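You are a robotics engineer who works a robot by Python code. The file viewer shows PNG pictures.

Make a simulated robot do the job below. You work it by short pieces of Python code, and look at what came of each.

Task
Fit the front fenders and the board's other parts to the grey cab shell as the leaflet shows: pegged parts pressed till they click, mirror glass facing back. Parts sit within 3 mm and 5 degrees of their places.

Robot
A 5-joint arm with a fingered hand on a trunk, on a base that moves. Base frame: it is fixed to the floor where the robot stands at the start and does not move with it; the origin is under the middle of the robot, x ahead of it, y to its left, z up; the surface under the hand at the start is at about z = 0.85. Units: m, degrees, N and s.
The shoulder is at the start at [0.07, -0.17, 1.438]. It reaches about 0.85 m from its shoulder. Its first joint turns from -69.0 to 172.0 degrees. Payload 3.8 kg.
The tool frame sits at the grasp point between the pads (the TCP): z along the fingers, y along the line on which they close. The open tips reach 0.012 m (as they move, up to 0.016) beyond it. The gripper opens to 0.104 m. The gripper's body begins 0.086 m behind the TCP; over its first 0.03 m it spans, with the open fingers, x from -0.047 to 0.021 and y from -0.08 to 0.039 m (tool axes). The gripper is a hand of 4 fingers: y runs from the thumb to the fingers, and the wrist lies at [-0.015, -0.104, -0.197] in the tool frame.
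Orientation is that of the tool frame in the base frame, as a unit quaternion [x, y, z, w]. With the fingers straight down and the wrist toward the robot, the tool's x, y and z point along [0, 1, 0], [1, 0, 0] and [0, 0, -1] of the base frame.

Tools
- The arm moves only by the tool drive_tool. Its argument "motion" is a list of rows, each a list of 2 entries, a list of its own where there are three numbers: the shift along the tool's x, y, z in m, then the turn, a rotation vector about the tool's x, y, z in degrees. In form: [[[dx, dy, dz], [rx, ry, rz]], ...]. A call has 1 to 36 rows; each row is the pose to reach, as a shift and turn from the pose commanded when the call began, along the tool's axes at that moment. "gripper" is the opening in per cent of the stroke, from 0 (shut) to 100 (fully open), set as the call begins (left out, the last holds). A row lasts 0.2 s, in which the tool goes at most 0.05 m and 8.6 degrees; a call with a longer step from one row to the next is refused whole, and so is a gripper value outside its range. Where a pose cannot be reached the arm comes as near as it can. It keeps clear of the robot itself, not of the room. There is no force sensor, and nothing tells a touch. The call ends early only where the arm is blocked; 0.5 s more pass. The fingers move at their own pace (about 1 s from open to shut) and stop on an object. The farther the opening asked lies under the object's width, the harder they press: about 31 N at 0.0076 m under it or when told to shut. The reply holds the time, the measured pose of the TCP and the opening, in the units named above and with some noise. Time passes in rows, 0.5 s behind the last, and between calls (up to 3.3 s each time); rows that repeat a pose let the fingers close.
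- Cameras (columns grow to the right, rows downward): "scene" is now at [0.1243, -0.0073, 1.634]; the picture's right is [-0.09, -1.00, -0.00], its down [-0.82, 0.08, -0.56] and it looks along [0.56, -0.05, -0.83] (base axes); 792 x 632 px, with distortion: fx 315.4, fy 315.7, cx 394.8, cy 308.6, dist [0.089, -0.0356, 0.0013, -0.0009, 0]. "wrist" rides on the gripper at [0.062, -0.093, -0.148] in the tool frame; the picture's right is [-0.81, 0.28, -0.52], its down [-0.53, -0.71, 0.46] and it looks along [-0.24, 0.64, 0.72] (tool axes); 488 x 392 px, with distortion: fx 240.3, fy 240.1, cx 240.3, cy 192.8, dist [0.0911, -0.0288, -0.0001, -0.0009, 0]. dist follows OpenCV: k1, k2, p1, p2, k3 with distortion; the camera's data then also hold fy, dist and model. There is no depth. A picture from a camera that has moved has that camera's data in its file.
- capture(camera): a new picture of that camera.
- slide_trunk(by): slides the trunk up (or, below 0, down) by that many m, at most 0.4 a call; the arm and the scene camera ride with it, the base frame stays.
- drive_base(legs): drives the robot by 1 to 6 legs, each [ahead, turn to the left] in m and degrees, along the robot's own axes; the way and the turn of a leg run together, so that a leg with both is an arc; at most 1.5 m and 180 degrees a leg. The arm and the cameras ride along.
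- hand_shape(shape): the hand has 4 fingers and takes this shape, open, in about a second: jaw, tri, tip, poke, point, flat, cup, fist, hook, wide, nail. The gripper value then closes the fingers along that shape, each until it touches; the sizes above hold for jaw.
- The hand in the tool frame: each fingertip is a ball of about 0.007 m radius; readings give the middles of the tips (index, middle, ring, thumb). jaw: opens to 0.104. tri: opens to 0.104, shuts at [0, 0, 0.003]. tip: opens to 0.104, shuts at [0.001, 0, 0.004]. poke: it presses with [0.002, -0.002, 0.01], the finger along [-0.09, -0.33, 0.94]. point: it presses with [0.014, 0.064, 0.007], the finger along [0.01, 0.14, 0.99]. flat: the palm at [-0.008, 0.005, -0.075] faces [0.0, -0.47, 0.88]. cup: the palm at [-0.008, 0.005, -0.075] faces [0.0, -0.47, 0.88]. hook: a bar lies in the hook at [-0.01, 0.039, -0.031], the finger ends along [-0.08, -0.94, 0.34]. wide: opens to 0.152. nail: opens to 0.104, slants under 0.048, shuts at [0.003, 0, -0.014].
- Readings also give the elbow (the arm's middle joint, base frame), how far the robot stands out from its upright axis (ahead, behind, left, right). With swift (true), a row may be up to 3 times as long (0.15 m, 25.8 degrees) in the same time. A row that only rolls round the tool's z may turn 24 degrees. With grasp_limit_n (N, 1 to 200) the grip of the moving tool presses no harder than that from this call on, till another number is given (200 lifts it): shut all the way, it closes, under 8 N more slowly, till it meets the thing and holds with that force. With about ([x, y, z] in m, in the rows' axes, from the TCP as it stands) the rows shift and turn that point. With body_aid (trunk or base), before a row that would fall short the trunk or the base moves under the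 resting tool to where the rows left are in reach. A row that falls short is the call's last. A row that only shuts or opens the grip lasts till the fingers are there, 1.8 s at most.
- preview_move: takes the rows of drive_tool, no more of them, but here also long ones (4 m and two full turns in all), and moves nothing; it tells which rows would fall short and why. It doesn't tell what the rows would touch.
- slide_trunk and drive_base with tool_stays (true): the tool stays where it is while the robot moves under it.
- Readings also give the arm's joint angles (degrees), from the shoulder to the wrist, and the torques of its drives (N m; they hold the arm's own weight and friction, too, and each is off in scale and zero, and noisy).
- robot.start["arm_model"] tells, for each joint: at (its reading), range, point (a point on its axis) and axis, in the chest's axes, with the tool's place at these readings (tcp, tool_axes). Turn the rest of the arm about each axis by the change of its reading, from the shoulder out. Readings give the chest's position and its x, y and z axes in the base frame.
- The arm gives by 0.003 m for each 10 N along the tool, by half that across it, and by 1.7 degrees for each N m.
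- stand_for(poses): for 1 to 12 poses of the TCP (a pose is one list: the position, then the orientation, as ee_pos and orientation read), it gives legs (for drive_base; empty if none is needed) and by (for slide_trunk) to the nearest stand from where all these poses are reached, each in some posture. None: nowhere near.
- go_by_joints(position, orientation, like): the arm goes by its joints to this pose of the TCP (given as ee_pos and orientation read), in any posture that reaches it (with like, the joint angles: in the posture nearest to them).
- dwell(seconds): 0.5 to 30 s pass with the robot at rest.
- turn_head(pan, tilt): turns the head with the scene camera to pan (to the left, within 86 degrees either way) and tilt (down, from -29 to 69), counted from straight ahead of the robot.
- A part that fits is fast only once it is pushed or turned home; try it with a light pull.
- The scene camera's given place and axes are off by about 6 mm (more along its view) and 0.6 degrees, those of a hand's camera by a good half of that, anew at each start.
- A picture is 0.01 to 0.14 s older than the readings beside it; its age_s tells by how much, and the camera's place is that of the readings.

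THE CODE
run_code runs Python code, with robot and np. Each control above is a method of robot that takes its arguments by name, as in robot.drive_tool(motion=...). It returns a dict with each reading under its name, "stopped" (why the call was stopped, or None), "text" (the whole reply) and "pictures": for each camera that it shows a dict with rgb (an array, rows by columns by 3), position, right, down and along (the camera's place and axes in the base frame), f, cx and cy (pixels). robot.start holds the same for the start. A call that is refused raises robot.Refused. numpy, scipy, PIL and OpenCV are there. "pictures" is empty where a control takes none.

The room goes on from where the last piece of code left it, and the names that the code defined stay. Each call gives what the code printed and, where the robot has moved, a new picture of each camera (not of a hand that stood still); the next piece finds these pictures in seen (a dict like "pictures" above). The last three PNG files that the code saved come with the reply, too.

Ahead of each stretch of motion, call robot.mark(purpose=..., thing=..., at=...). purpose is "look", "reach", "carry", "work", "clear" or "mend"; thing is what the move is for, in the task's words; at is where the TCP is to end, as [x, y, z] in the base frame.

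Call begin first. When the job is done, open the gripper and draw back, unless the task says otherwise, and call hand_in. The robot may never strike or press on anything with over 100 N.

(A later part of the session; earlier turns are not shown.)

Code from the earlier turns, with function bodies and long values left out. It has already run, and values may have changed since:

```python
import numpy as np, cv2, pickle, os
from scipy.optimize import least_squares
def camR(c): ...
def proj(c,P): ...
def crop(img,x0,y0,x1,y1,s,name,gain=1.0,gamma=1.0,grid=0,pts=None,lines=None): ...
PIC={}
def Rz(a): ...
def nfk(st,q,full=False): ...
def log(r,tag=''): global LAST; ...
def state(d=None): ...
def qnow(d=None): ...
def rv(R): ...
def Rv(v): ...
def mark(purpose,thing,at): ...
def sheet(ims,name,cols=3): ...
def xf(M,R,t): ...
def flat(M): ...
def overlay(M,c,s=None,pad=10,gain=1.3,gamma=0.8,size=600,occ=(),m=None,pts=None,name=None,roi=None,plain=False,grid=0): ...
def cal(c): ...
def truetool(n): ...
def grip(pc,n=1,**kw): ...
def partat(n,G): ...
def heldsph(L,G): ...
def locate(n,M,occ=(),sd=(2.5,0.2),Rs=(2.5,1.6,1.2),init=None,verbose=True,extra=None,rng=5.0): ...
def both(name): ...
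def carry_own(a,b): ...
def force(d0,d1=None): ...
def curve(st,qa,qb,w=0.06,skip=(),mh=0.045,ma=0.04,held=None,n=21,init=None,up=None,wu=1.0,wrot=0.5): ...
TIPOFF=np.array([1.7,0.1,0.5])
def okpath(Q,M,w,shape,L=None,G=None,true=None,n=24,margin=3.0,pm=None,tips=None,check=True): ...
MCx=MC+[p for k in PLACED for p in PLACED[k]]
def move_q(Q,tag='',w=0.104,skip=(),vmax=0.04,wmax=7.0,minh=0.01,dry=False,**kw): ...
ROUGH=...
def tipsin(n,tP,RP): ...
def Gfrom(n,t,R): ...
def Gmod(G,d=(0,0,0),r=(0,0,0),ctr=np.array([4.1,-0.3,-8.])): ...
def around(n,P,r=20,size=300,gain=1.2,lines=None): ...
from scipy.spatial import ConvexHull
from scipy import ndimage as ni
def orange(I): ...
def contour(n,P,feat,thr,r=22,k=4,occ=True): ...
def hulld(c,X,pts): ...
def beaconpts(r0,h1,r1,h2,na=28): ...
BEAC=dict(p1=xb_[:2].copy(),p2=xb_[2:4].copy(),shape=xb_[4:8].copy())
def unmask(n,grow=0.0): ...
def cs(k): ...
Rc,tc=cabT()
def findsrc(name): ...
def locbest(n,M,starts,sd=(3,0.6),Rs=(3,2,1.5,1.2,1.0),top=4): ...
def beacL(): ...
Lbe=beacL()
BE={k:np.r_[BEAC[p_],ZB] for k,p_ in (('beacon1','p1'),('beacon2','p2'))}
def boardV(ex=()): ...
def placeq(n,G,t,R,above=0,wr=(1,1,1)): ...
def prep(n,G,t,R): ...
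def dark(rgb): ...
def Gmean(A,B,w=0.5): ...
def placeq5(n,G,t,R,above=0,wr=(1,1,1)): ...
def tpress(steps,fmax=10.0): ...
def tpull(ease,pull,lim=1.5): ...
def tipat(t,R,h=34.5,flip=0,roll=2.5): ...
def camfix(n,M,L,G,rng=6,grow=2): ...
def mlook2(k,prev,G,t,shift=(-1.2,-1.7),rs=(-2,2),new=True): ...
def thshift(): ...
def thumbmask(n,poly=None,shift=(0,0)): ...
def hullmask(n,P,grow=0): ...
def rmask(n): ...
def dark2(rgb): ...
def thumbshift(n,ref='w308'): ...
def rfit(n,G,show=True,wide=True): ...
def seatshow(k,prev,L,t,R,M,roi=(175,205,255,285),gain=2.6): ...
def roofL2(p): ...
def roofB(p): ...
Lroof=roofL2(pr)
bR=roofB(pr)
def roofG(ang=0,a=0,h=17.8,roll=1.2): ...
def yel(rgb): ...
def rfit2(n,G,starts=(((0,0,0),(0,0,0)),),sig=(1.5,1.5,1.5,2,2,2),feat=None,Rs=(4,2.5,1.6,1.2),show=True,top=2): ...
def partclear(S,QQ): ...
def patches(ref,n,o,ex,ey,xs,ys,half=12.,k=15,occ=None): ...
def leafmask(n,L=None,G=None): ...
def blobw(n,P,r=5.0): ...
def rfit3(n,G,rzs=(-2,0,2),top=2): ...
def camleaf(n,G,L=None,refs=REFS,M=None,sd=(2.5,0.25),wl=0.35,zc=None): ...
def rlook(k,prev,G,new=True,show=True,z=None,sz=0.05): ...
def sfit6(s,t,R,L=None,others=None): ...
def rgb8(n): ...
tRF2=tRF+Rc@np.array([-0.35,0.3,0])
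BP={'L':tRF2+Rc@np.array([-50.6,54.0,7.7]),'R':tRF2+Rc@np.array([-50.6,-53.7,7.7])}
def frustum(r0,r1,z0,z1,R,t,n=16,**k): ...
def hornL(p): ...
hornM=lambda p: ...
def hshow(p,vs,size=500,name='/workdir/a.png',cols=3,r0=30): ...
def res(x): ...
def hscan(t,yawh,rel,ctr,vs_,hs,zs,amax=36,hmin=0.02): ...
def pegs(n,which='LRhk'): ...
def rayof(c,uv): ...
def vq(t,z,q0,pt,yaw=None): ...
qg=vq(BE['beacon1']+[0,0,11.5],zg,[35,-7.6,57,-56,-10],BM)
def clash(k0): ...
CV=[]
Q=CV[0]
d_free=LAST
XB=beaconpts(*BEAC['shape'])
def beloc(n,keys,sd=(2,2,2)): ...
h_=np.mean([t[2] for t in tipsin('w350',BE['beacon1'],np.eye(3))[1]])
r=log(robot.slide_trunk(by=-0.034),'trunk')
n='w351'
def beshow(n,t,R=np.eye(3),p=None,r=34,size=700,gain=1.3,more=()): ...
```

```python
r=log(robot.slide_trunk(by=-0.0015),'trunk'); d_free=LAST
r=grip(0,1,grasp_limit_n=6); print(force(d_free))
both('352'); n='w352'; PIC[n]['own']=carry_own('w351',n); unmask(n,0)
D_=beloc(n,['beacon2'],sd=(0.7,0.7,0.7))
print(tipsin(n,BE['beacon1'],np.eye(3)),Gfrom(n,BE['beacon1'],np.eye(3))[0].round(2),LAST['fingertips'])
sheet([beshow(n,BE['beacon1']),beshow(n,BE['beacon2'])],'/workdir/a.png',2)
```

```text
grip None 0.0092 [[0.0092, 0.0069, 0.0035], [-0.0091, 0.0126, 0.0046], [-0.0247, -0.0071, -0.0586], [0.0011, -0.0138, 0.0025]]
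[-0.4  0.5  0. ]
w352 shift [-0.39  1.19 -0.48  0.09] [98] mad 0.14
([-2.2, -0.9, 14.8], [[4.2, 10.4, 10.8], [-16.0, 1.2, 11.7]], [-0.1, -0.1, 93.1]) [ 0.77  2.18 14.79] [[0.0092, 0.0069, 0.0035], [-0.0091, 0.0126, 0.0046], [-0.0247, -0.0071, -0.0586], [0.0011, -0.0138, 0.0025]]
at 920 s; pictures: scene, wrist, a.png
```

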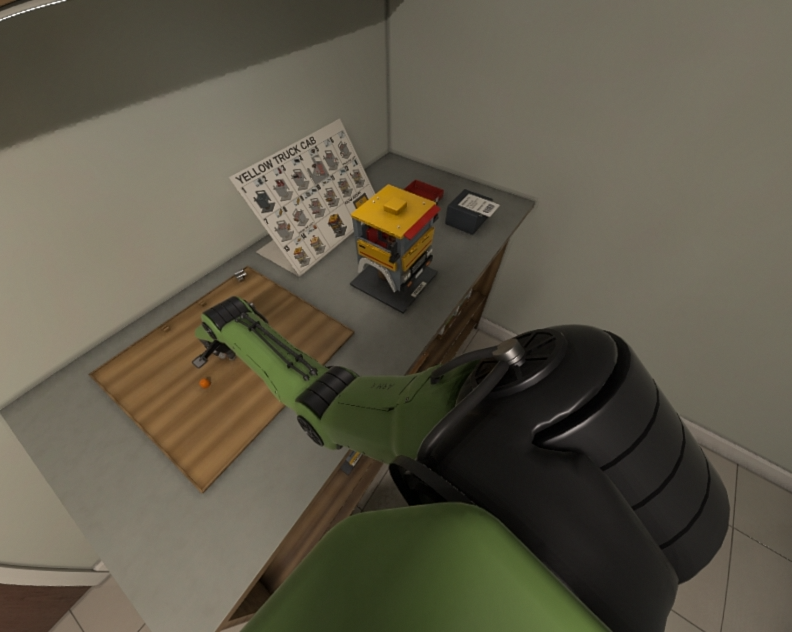

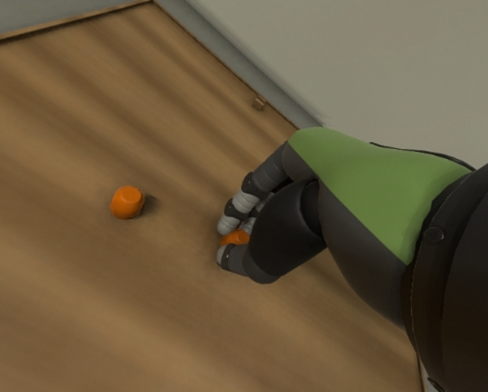

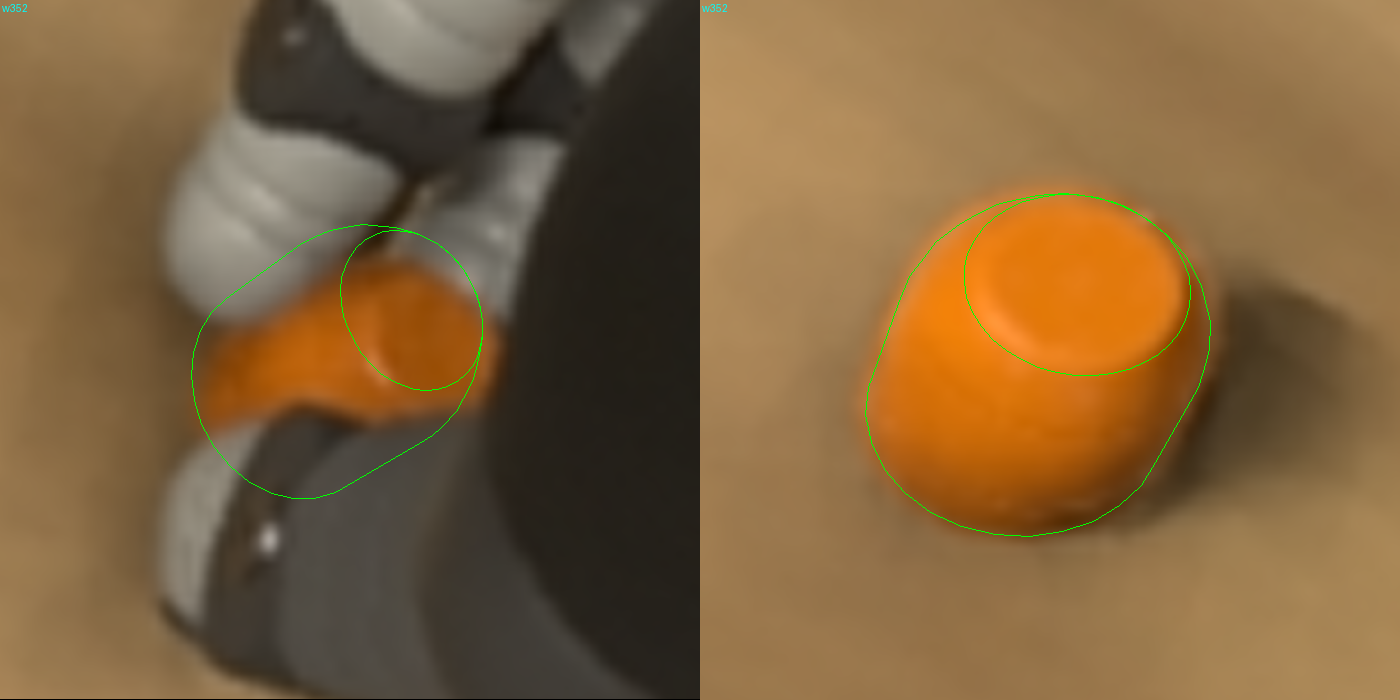

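```python
mark('carry','beacon',(BP['R']+[0,0,15])/1000); d_free=LAST
r=log(robot.slide_trunk(by=0.095),'trunk'); print(force(d_free),r['fingertips'],state())
both('353'); n='w353'; PIC[n]['own']=carry_own('w352',n); unmask(n,0)
Gb=(np.array([-1.8,-0.3,14.8]),Gfrom('w352',BE['beacon1'],np.eye(3))[1])
sheet([beshow(k,*partat(k,Gb),r=26,gain=1.5) for k in ('w352','w353')],'/workdir/a.png',2)
print(findsrc('thumbmask')); print(findsrc('unmask'))
```

```text
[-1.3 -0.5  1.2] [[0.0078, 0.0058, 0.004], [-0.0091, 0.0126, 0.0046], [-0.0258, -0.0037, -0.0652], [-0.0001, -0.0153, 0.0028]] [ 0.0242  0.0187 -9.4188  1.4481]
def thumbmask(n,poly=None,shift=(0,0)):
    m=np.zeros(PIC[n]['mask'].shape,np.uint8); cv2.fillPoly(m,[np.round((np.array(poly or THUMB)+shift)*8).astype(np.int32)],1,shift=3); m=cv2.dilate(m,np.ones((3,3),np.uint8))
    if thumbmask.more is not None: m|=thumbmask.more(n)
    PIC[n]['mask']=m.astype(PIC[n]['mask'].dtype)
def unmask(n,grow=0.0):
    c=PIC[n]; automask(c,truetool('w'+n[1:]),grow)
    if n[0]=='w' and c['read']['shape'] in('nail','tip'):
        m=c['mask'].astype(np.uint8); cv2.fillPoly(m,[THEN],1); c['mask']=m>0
at 922 s; pictures: scene, wrist, a.png
```

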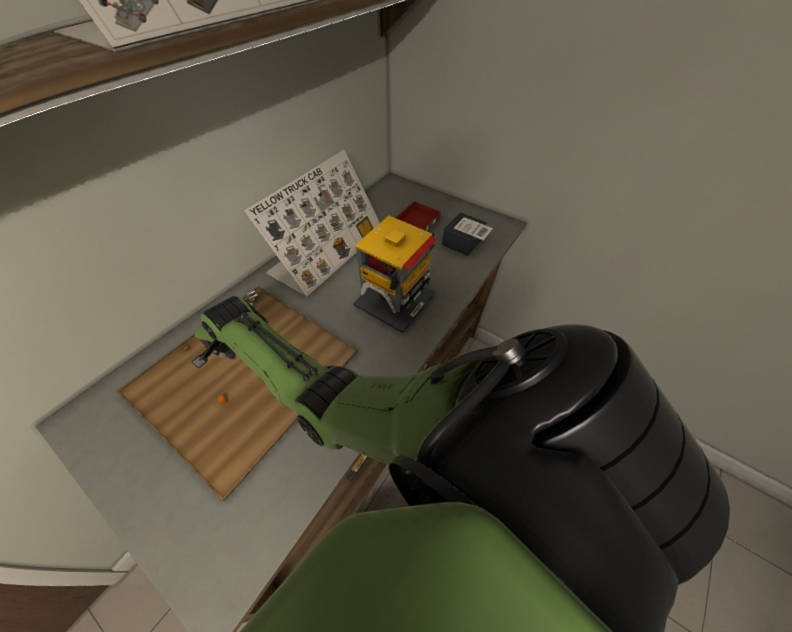

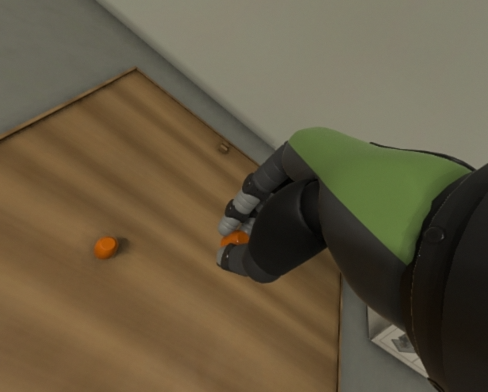

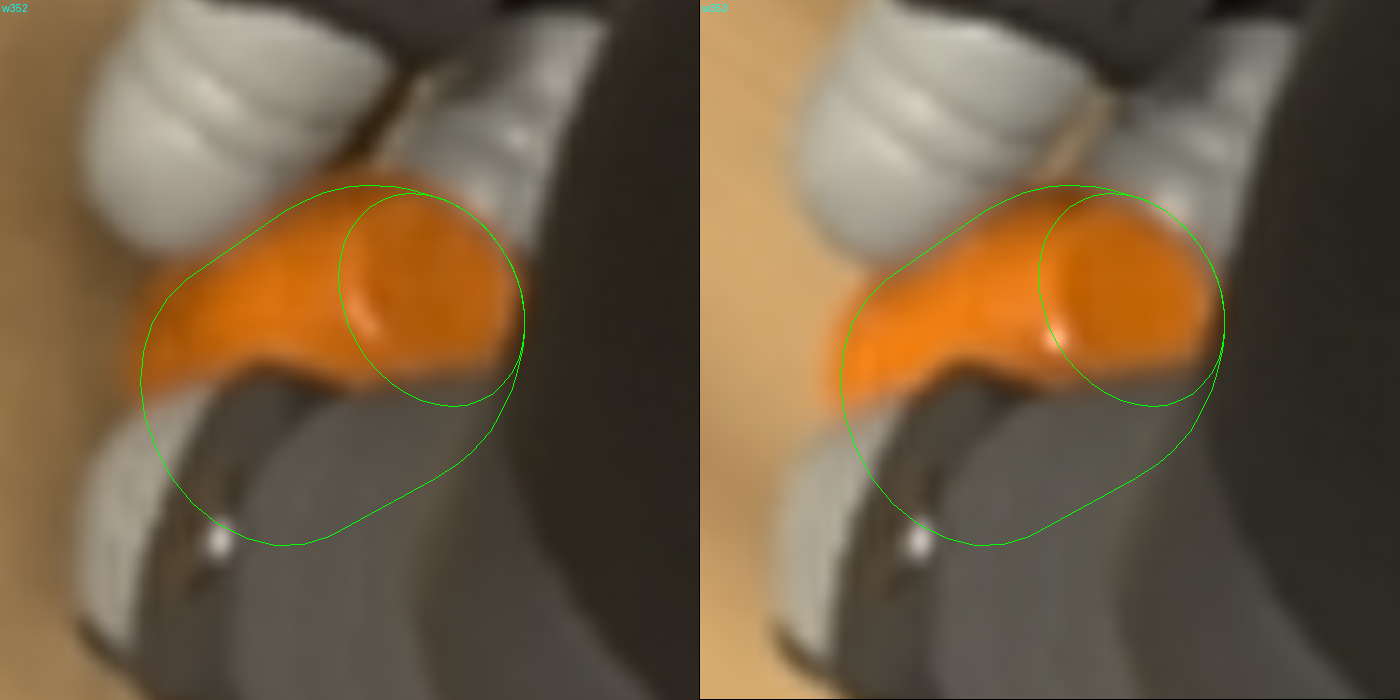

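```python
def polar_edge(n,ctr,a0,a1,rr,feat,sign=1,step=8):
    """edge points along rays from ctr (px)"""
    c=cal(n); Fm=feat(np.asarray(c['rgb'],np.float32)).astype(np.float32); out=[]
    for a_ in np.radians(np.arange(a0,a1+0.1,step)):
        s_=np.arange(rr[0],rr[1],0.1); uv=np.array(ctr)+np.outer(s_,[np.cos(a_),np.sin(a_)]); v_=cv2.remap(Fm,uv[None,:,0].astype(np.float32),uv[None,:,1].astype(np.float32),cv2.INTER_CUBIC)[0]
        g_=-sign*np.gradient(ni.gaussian_filter1d(v_,4)); out.append(uv[np.argmax(g_[3:-3])+3])
    return np.array(out)
chroma=lambda I_:I_[...,0]-I_[...,1]-0.25*I_[...,2]
def beedges(n,t,R,parts):
    c=cal(n); cb=proj(c,(t+R@np.array([0,0,0.5]))[None]/1000)[0]; ct=proj(c,(t+R@np.array([0,0,18.97]))[None]/1000)[0]; E_={}
    if 'bot' in parts: E_['bot']=polar_edge(n,cb,*parts['bot'],(5,15),chroma)
    if 'top' in parts: E_['top']=polar_edge(n,ct,*parts['top'],(4.5,12),chroma)
    return E_
for k in ('w351','w353'):
    t,R=(BE['beacon1'],np.eye(3)) if k=='w351' else partat(k,Gb); E_=beedges(k,t,R,dict(bot=(170,225),top=(255,335))); print(k,{a_:hulld(cal(k),XB@R.T+t,p).round(1).tolist() for a_,p in E_.items()})
    if k=='w351': im0=beshow(k,t,R,r=26,gain=1.5,more=[(p,(0,0,255)) for p in E_.values()])
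sheet([im0,beshow(k,t,R,r=26,gain=1.5,more=[(p,(0,0,255)) for p in E_.values()])],'/workdir/a.png',2)
crop(cal('s353'),0,0,330,130,4,None,1.3,0.9).save('/workdir/b.png')
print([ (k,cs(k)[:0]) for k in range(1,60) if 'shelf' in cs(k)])
```

```text
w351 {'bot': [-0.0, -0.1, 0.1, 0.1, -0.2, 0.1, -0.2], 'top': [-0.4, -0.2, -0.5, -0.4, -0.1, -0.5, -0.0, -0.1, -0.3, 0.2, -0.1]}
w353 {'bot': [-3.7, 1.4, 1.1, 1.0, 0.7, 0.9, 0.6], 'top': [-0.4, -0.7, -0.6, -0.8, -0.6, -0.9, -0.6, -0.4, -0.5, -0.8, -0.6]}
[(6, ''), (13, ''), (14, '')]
at 922 s; pictures: a.png, b.png
```

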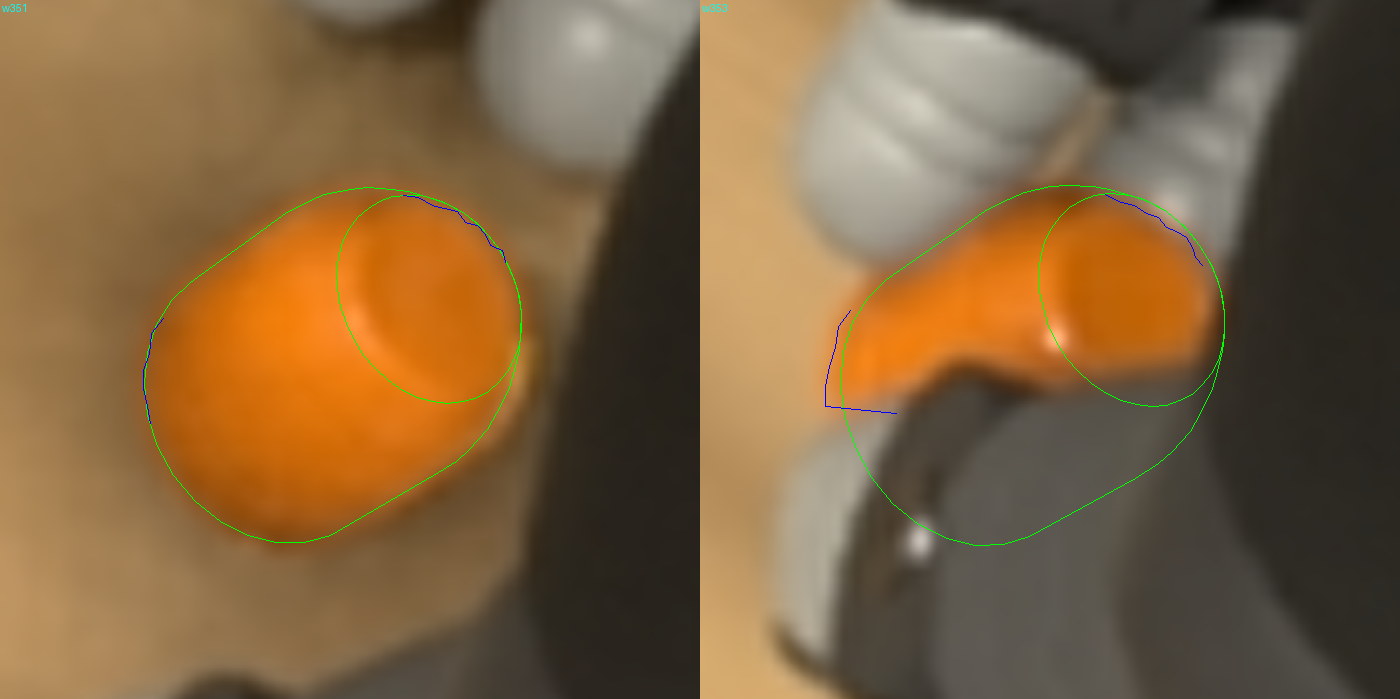

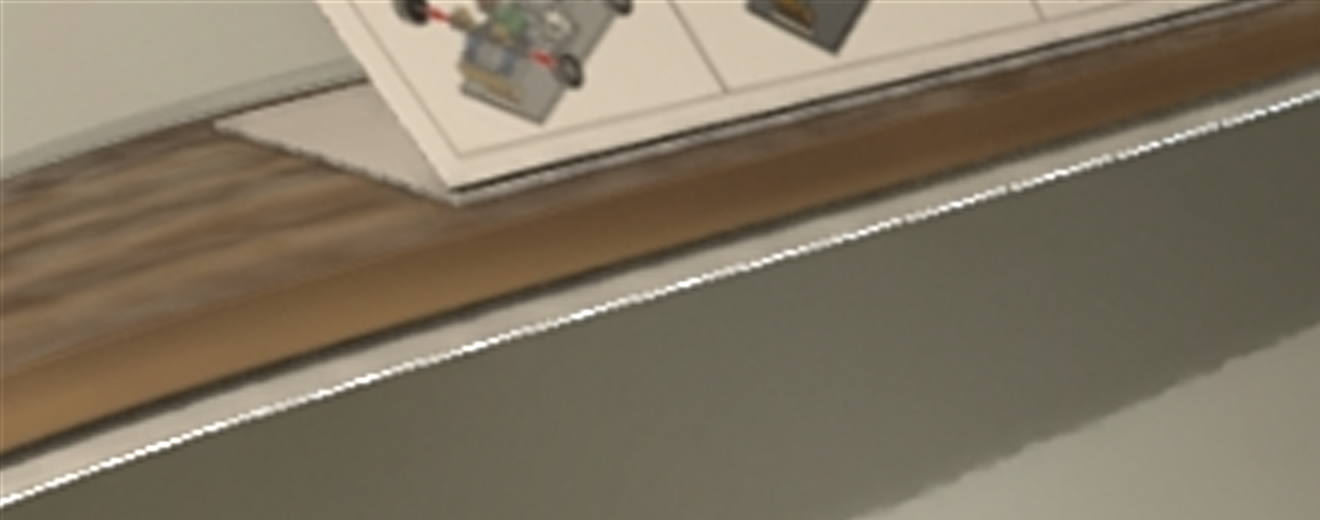

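```python
def befit(n,G,parts=dict(bot=(180,218),top=(255,335)),feat=None,sd=(1.5,1.5,0.25),tilt=0.8):
    t,R=partat(n,G); c=cal(n); f_=feat or chroma; cb=proj(c,(t+R@np.array([0,0,0.5]))[None]/1000)[0]; ct=proj(c,(t+R@np.array([0,0,18.97]))[None]/1000)[0]
    E_=[(polar_edge(n,cb if k[0]=='b' else ct,*a_,(6,13) if k[0]=='b' else (4.5,11),f_,step=5),0. if k[0]=='b' else -0.2) for k,a_ in parts.items()]
    Gx=lambda x:Gmod(G,x[:3],np.r_[x[3:],0],ctr=np.array([0,0,3.5]))
    def f(x):
        t,R=partat(n,Gx(x)); return np.r_[np.concatenate([hulld(c,XB@R.T+t,p)-b_ for p,b_ in E_])/0.35,x[:3]/np.array(sd),x[3:]/tilt]
    o=least_squares(f,np.zeros(5),loss='soft_l1'); G2=Gx(o.x); print(n,'in hand',G2[0].round(2),'change',o.x.round(2),'mad %.2f'%(0.35*np.median(np.abs(o.fun)))); befit.E=[(p,(0,0,255)) for p,_ in E_]; return G2
G353=befit('w353',Gb); G352=befit('w352',Gb)
BP={'L':tRF2+Rc@np.array([-50.05,53.95,7.7]),'R':tRF2+Rc@np.array([-50.15,-53.9,7.7])}
def beq(t,G,z,q0,dp=np.zeros(3),dR=np.eye(3)):
    st=np.r_[state()[:3],z]
    def f(q): P,R=nfk(st,q); R=dR@R; return np.r_[(P+dp)*1000+R@G[0]-t,200*(R@G[1][:,2])[:2]]
    o=least_squares(f,np.array(q0,float),method='lm'); assert o.cost<1e-3; return o.x
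st_=state(); qP=beq(BP['R'],G353,1.418,[35,42,69,-96,66],dp=np.array([0,0,-0.002])); print(qP)
Q=curve(st_,qnow(),qP,w=0.03,skip=(),mh=0.04,held=heldsph(Lbe,G353),up=G353[1][:,2],wu=0.5)
P_,R_=nfk(np.broadcast_to(st_,(40,4)),np.array(Q)); print((P_[4::5]*1000).round().tolist())
okpath(Q,MCx,12,'tri',L=Lbe,G=G353,n=60,margin=15)
r=move_q(Q,'carry',w=0.02,skip=('cab',),vmax=0.03,wmax=6); assert not r['stopped']; d_free=LAST; BE1=BE.pop('beacon1'); ROUGH.pop('beacon1',None)
both('354'); n='w354'; PIC[n]['own']=np.zeros(6); camfix(n,MCx,Lbe,G353,rng=7)
overlay(MCx+xf(Lbe,*partat(n,G353)[::-1]),n,size=1300,name='/workdir/a.png',roi=(0,50,400,392))
```

```text
w353 in hand [-1.03 -0.76 14.79] change [ 0.56 -0.44 -0.04  0.11  1.06] mad 0.14
w352 in hand [-0.78  0.06 14.74] change [ 0.91  0.42 -0.07  0.35  0.58] mad 0.17
[ 35.7497  42.5403  69.6514 -96.059   63.1135]
most lean of the held part 3.0
[[670.0, -228.0, 997.0], [662.0, -295.0, 1035.0], [650.0, -358.0, 1074.0], [630.0, -424.0, 1118.0], [598.0, -490.0, 1159.0], [553.0, -549.0, 1180.0], [501.0, -601.0, 1170.0], [441.0, -647.0, 1139.0]]
room {} qm 15.5
[23] rows {'hand': 0.075, 'at': 0.0, 'arm': 0.07, 'self': 0.096, 'qm': 15.5} every row is in reach
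t 926.7 stop None | st [ 0.024   0.0184 -9.4188  1.4481] q [ 36.1  42.5  69.6 -96.4  62.9] 
  tcp [ 0.4426 -0.646   1.1419] y [-0.1007 -0.9949  0.0021] z [-0.0184 -0.0003 -0.9998] w 0.0086 tri
w354 score 404 n 732 mad 0.28 true-fk [-3.1  2.2 -3.8] [ 0.71 -0.32 -0.35] [342, 263, 261, 258, 256, 220, 147]
at 927 s; pictures: scene, wrist, a.png
```

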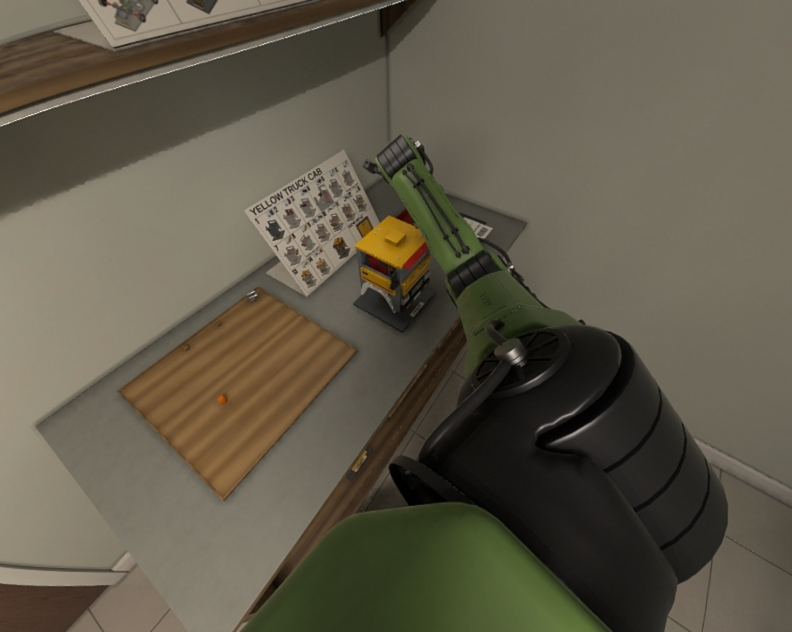

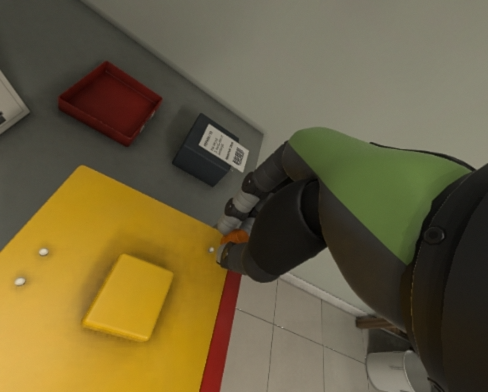

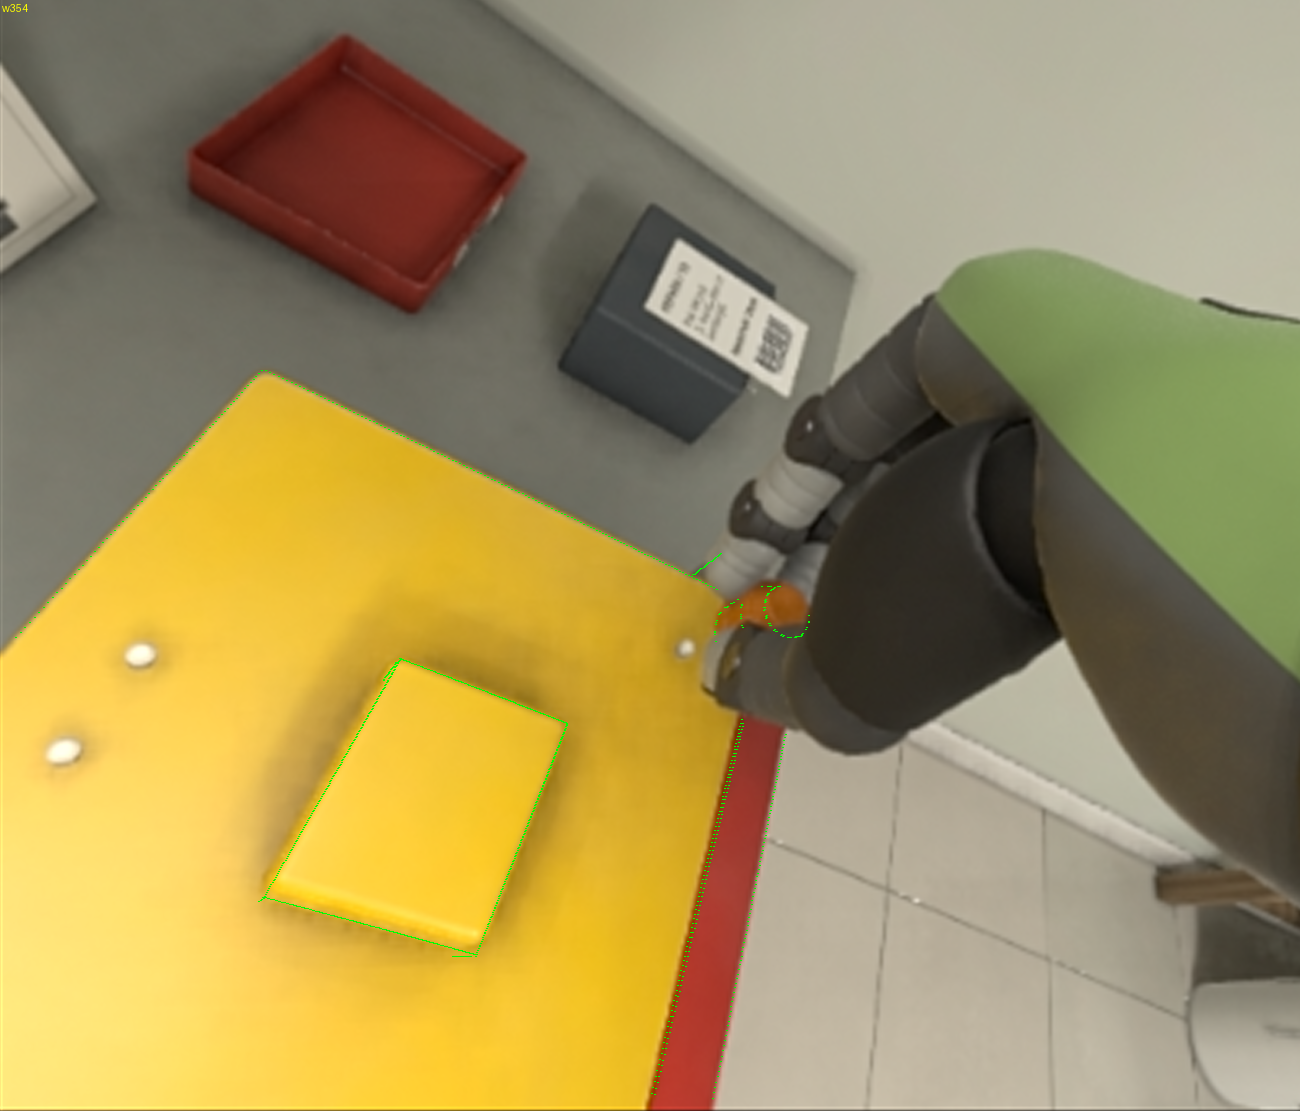

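```python
n='w354'; PG354=pegs(n,'Rhk')
gr=lambda I_:(I_[...,0]-I_[...,1])/(I_[...,0]+10)*200
G354=befit(n,G353,feat=gr,parts=dict(bot=(180,205),top=(255,335)))
for G_ in (G353,G354): prep(n,G_,BP['R'],Rc@Rz(rv(Rc.T@partat(n,G_)[1])[2]))
t,R=partat(n,G354); print((t-tRF2)@Rc,R[:,2]@Rc,LAST['fingertips'])
sheet([beshow('w353',*partat('w353',G353),r=26,gain=1.5),beshow(n,t,R,r=26,gain=1.5,more=befit.E)],'/workdir/a.png',2)
```

```text
w354 R [-48.8  -54.56  11.2 ] [211.2 249.2]
w354 h [53.67  8.17 11.2 ] [ 19.2 281. ]
w354 k [53.74 -9.68 11.2 ] [ 43.  251.2]
w354 in hand [-0.08  0.19 14.67] change [ 0.78  1.08 -0.12  0.62  0.81] mad 0.17
w354 part off place [-2.33 -2.97 30.17] rot [ 0.14  0.93 -0.  ]
w354 part off place [-1.43 -1.98 30.26] rot [ 0.91  1.59 -0.01]
[-51.8933 -52.1981  37.9615] [-0.0199 -0.0251  0.9995] [[0.0092, 0.0067, 0.0044], [-0.0091, 0.0126, 0.0046], [-0.025, -0.0042, -0.066], [0.0015, -0.013, 0.0032]]
at 927 s; pictures: a.png
```

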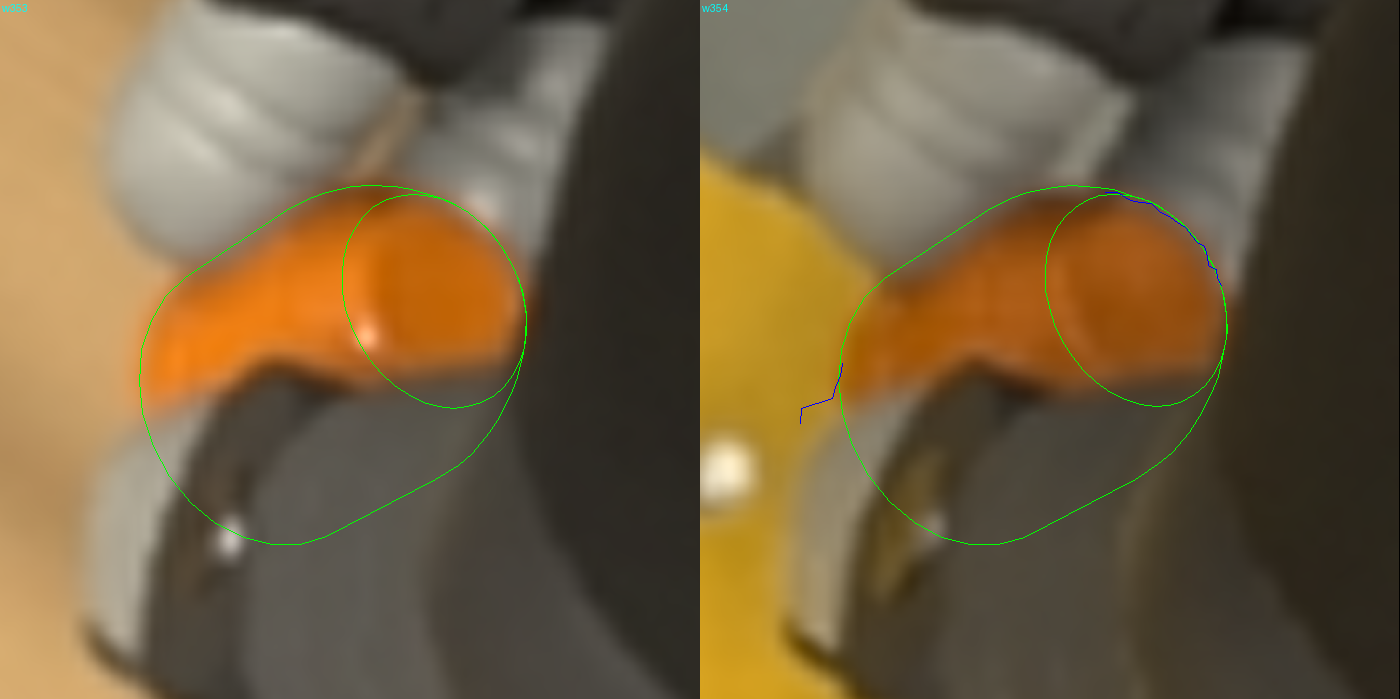

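```python
n='w354'; unmask(n,0); RM=xf(Lroof,Rc,tRF2)
pts=np.array([tRF2+Rc@np.array(x) for x in [(-50.15,-53.9,11.2),(54.8,9,11.2),(54.8,-9,11.2),(-50.05,53.95,11.2)]])
sheet([overlay(RM,n,size=750,roi=(70,240,190,360),gain=1.0,gamma=1.3,pts=pts),overlay(RM,n,size=750,roi=(180,215,300,335),gain=1.0,gamma=1.1,pts=pts),overlay(RM,n,size=750,roi=(0,160,130,290),gain=1.0,gamma=1.1,pts=pts),overlay(RM,'w349',size=750,roi=(150,190,270,310),gain=1.0,gamma=1.3,pts=pts)],'/workdir/a.png',2)
for p_ in Lroof: print(flat([p_])[0].min(0).round(1),flat([p_])[0].max(0).round(1),p_['rho'],p_['use'])
print((cal('w354')['position']*1000-tRF2)@Rc,(cal('w349')['position']*1000-tRF2)@Rc)
```

```text
[-71.5 -76.7   0. ] [71.5 76.7  7.7] 0.6 True
[-23.2 -21.7   6.7] [14.5 21.7 23.2] 1.2 True
[-90.  -67.6  -0.5] [-71.1  67.6   9.3] 0.3 True
[ 20.5405  33.0866 199.8583] [-99.2218  63.4748 208.8812]
at 927 s; pictures: a.png
```

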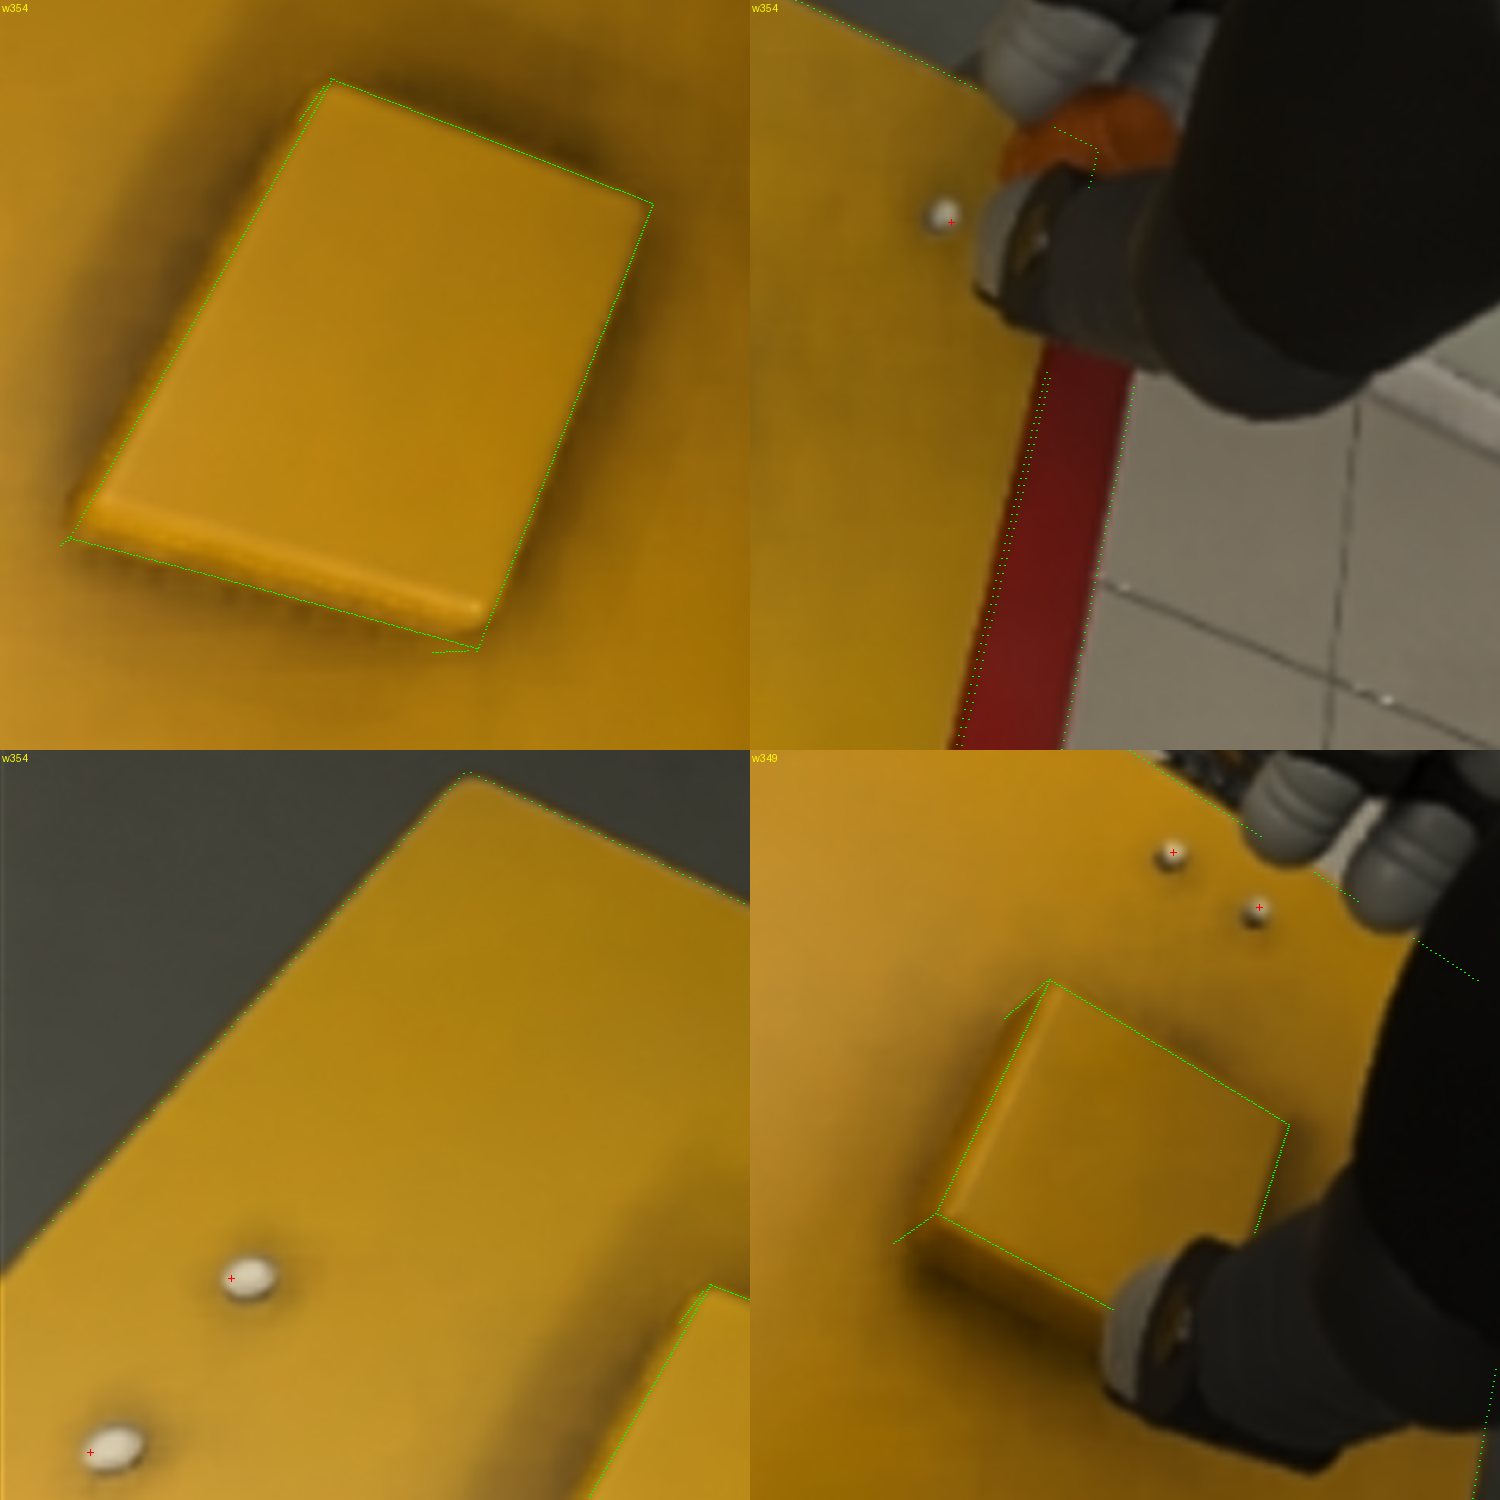

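```python
def relcam(n,t,R):
    """camera of picture n in the frame (t,R), metres"""
    c=dict(cal(n)); c['position']=R.T@(c['position']-t/1000)
    for k in ('right','down','along'): c[k]=R.T@c[k]
    return c
def pert(c,x):
    c=dict(c); c['position']=c['position']+np.array(x[:3])/1000; Rr=Rv(x[3:6])
    for k in ('right','down','along'): c[k]=Rr@c[k]
    return c
yb=lambda I_:(I_[...,1]-I_[...,2])*1.0
def edgepts(c,A,B,mask,feat=yb,rng=3.0,nn=30,inward=None):
    Fm=feat(np.asarray(c['rgb'],np.float32)).astype(np.float32); H,W=Fm.shape; out=[]; s_=np.arange(-rng,rng+0.01,0.1)
    for t_ in np.linspace(0.05,0.95,nn):
        P=A+(B-A)*t_; uv,uv2,uv3=proj(c,np.array([P,P+(B-A)*0.01,P+inward])/1000)
        if not(6<uv[0]<W-7 and 6<uv[1]<H-7) or (P/1000-c['position'])@c['along']<0.03 or mask[int(uv[1]),int(uv[0])]: continue
        d_=(uv2-uv)/np.linalg.norm(uv2-uv); nr=np.array([-d_[1],d_[0]]); nr*=np.sign(nr@(uv3-uv))
        v_=np.mean([cv2.remap(Fm,(uv[0]+s_*nr[0]+k*d_[0])[None].astype(np.float32),(uv[1]+s_*nr[1]+k*d_[1])[None].astype(np.float32),cv2.INTER_CUBIC)[0] for k in (-1.5,-0.5,0.5,1.5)],0)
        lo,hi=v_[:6].mean(),v_[-6:].mean()
        if hi-lo<35: continue
        out.append((t_,uv+nr*(rng-0.1*np.clip((v_-lo)/(hi-lo),0,1).sum()+0.05),nr))
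    return out
def rlines(p):
    X0,X1,Y=p['x0'],p['x1'],p['y']; V=np.array
    return dict(rear=(V([X1,-Y,7.5]),V([X1,Y,7.5]),V([-1.,0,0])),right=(V([-71,-Y,7.5]),V([71,-Y,7.5]),V([0,1.,0])),left=(V([-71,Y,7.5]),V([71,Y,7.5]),V([0,-1.,0])),front=(V([X0,-66,p['zf']]),V([X0,66,p['zf']]),V([1.,0,0])))
def rpegs(p): return dict(L=np.array([p['bx'],p['by'],p['pz']]),R=np.array([p['bx'],-p['by'],p['pz']]),h=np.array([p['hx'],p['hy'],p['pz']]),k=np.array([p['hx'],-p['hy'],p['pz']]))
RP=dict(x0=-71.1,x1=71.3,y=76.5,zf=8.5,bx=-50.2,by=53.7,hx=54.2,hy=9.0,pz=11.7)
def robs(n,t,R,p=RP,x=np.zeros(6),skip=()):
    unmask(n,3); m=PIC[n]['mask']; c=pert(relcam(n,t,R),x); E_={}; K_={}; H,W=m.shape
    for k,(A,B,inw) in rlines(p).items():
        if k in skip: continue
        if k!='front' and (c['position']*1000-A)@inw<5: continue     # only true silhouettes of the top
        E_[k]=edgepts(c,A,B,m,inward=inw)
    for k,P in rpegs(p).items():
        uv=proj(c,P[None]/1000)[0]
        if k not in skip and 9<uv[0]<W-10 and 9<uv[1]<H-10 and (P/1000-c['position'])@c['along']>0.03:
            u2=blobw(n,t+R@P,r=6.0 if min(uv[0],W-uv[0])<80 else 4.2)
            if np.isfinite(u2).all() and np.linalg.norm(u2-uv)<4.5 and (not m[int(uv[1]),int(uv[0])] or n=='w354'): K_[k]=u2
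    unmask(n,0); return relcam(n,t,R),E_,K_
def rres(ob,x,p):
    c=pert(ob[0],x); Ls=rlines(p); out=[]
    for k,e in ob[1].items():
        if len(e)<3: continue
        A,B,_=Ls[k]; tt=np.array([i[0] for i in e]); uv=proj(c,(A+np.outer(tt,B-A))/1000); out.append(((uv-np.array([i[1] for i in e]))*np.array([i[2] for i in e])).sum(1)/0.6)
    Ps=rpegs(p)
    for k,u in ob[2].items(): out.append((proj(c,Ps[k][None]/1000)[0]-u)/0.25)
    return np.concatenate(out)
OB={'w349':robs('w349',tRF2,Rc),'w354':robs('w354',tRF2,Rc),'w337':robs('w337',*bR),'w338':robs('w338',*bR)}
for k in ('339','340','342','346'): OB['w'+k]=robs('w'+k,*partat('w'+k,globals()['G'+k]))
for k,ob in OB.items(): print(k,{a_:len(e) for a_,e in ob[1].items()},list(ob[2]),(ob[0]['position']*1000).round())
def rbundle(OB,free=('x0','x1','zf','bx','by','hx','hy','pz'),sp=2.5,sr=0.4):
    ks_=list(OB); nf=len(free); sg=dict(x0=0.5,x1=0.3,zf=0.7,pz=0.5)
    def f(x):
        p={**RP,**dict(zip(free,x[:nf]))}; X_=x[nf:].reshape(-1,6)
        return np.concatenate([rres(OB[k],X_[i],p) for i,k in enumerate(ks_)]+[(X_/np.array([sp]*3+[sr]*3)).ravel(),[(p[k]-RP[k])/sg.get(k,5) for k in free]])
    o=least_squares(f,np.r_[[RP[k] for k in free],np.zeros(6*len(ks_))],loss='soft_l1'); p={**RP,**dict(zip(free,o.x[:nf]))}; X_=o.x[nf:].reshape(-1,6); sd=np.sqrt(np.diag(np.linalg.inv(o.jac.T@o.jac)))
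    print({k:round(float(v),2) for k,v in p.items()},sd[:nf].round(2))
    for i,k in enumerate(ks_): print(k,X_[i].round(2),'sd',sd[nf+6*i:nf+6*i+6].round(2),'rms %.2f'%np.sqrt(np.mean(rres(OB[k],X_[i],p)**2)),'pegs',(rres(OB[k],X_[i],p)[len(rres(OB[k],X_[i],p))-2*len(OB[k][2]):]*0.25).round(1))
    return p,dict(zip(ks_,X_))
RP2,RX=rbundle(OB)
```

```text
w349 {'rear': 15, 'right': 14, 'left': 20, 'front': 30} ['L', 'R', 'h', 'k'] [-99.  63. 209.]
w354 {'rear': 13, 'right': 25, 'left': 0, 'front': 17} ['R', 'h', 'k'] [ 21.  33. 200.]
w337 {'rear': 14, 'right': 13, 'left': 30, 'front': 30} ['L', 'R', 'h', 'k'] [-99.  61. 201.]
w338 {'rear': 13, 'right': 14, 'left': 30, 'front': 30} ['L', 'R'] [-100.   61.  167.]
w339 {'rear': 13, 'right': 15, 'left': 30, 'front': 30} ['L', 'R'] [-98.  60. 167.]
w340 {'rear': 13, 'right': 14, 'left': 30, 'front': 30} ['L', 'R'] [-100.   65.  164.]
w342 {'rear': 13, 'right': 14, 'left': 20, 'front': 30} ['L', 'R'] [-98.  66. 165.]
w346 {'rear': 13, 'right': 15, 'left': 30, 'front': 30} ['L', 'R'] [-98.  66. 165.]
{'x0': -71.22, 'x1': 71.33, 'y': 76.5, 'zf': 8.87, 'bx': -49.97, 'by': 53.73, 'hx': 53.73, 'hy': 8.97, 'pz': 11.31} [0.29 0.26 0.47 0.29 0.09 0.3  0.08 0.19]
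w349 [ 0.71 -0.07 -1.38 -0.18  0.09  0.01] sd [0.76 0.97 0.69 0.25 0.2  0.07] rms 0.56 pegs [-0.4 -0.1  0.  -0.2 -0.1  0.2 -0.1  0.2]
w354 [ 0.82  2.07  1.02 -0.29  0.25 -0.31] sd [1.16 0.91 0.69 0.29 0.28 0.13] rms 0.20 pegs [ 0.   0.2 -0.1 -0.  -0.1 -0. ]
w337 [ 0.26 -0.75 -0.27  0.13 -0.    0.03] sd [0.71 0.87 0.61 0.23 0.19 0.07] rms 0.28 pegs [ 0.2 -0.  -0.  -0.2  0.1  0.2  0.4  0.1]
w338 [ 0.24 -0.63 -0.19  0.1   0.    0.06] sd [0.56 0.72 0.59 0.22 0.18 0.07] rms 0.26 pegs [ 0.4  0.  -0.1 -0.2]
w339 [ 0.4  -0.95 -0.01  0.2   0.07  0.08] sd [0.57 0.72 0.58 0.22 0.18 0.07] rms 0.22 pegs [ 0.4 -0.1 -0.1 -0.1]
w340 [-0.24 -1.27 -0.11  0.26 -0.14  0.09] sd [0.58 0.65 0.61 0.21 0.19 0.07] rms 0.32 pegs [-0.1  0.5  0.4  0.2]
w342 [-0.34 -1.36 -0.23  0.25 -0.18  0.1 ] sd [0.59 0.63 0.6  0.2  0.19 0.07] rms 0.55 pegs [-0.   0.3  0.1  0.1]
w346 [-0.5  -2.02 -0.25  0.38 -0.21  0.18] sd [0.61 0.86 0.77 0.27 0.21 0.08] rms 0.54 pegs [-0.6 -0.1  0.3  0.3]
at 927 s; pictures: none, as the robot has not moved
```

```python
RP.update(RP2)
def rloc(n,skip=(),sp=(3,3,3),sr=0.4,prior=None):
    o0=PIC[n]['own'].copy() if prior is None else prior
    for it in range(2):
        ob=robs(n,tRF2,Rc,skip=skip)
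        def f(x):
            PIC[n]['own']=x.copy(); return np.r_[rres((relcam(n,tRF2,Rc),ob[1],ob[2]),np.zeros(6),RP),camR(PIC[n])@(x[:3]-o0[:3])/np.array(sp),(x[3:]-(0 if prior is None else o0[3:]))/sr]
        o=least_squares(f,PIC[n]['own'].copy(),loss='soft_l1'); f(o.x)
    p,R=truetool(n); pf,Rf=nfk(state(PIC[n]['read']),qnow(PIC[n]['read']))
    print(n,{a_:len(e) for a_,e in ob[1].items()},list(ob[2]),'rms %.2f'%np.sqrt(np.mean(o.fun**2)),'true-fk',((p-pf)*1000).round(1),rv(R@Rf.T).round(2))
BP={k:tRF2+Rc@np.array([RP['bx'],s*RP['by'],7.7]) for k,s in (('L',1),('R',-1))}; tHP=tRF2+Rc@np.array([RP['hx'],0,7.7])
rloc('w354')
def beoff(n,G,k):
    t,R=partat(n,G); d_=(t-BP[k])@Rc; print(n,'beacon off peg',d_.round(2),'lean',np.degrees(R[:,2]@Rc)[:2].round(1)); return d_
for G_ in (G352,G353,G354): beoff('w354',G_,'R')
for k in ('w352','w353','w354'):
    im=crop(cal(k),205,215,265,275,8,None,1.5,0.9); im.save('/workdir/t_%s.png'%k)
sheet([crop(cal(k),205,215,265,275,8,None,1.5,0.9,grid=5) for k in ('w352','w353','w354')],'/workdir/a.png',3)
```

```text
w354 {'rear': 14, 'right': 26, 'left': 0, 'front': 17} ['R', 'h', 'k'] rms 0.31 true-fk [-3.2  4.  -1.8] [ 0.35  0.12 -0.7 ]
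w354 beacon off peg [-2.86  3.48 32.21] lean [ 0.6 -0.8]
w354 beacon off peg [-3.02  4.32 32.18] lean [ 0.2 -0.5]
w354 beacon off peg [-2.18  3.27 32.27] lean [-0.7 -1.1]
at 927 s; pictures: t_w353.png, t_w354.png, a.png
```

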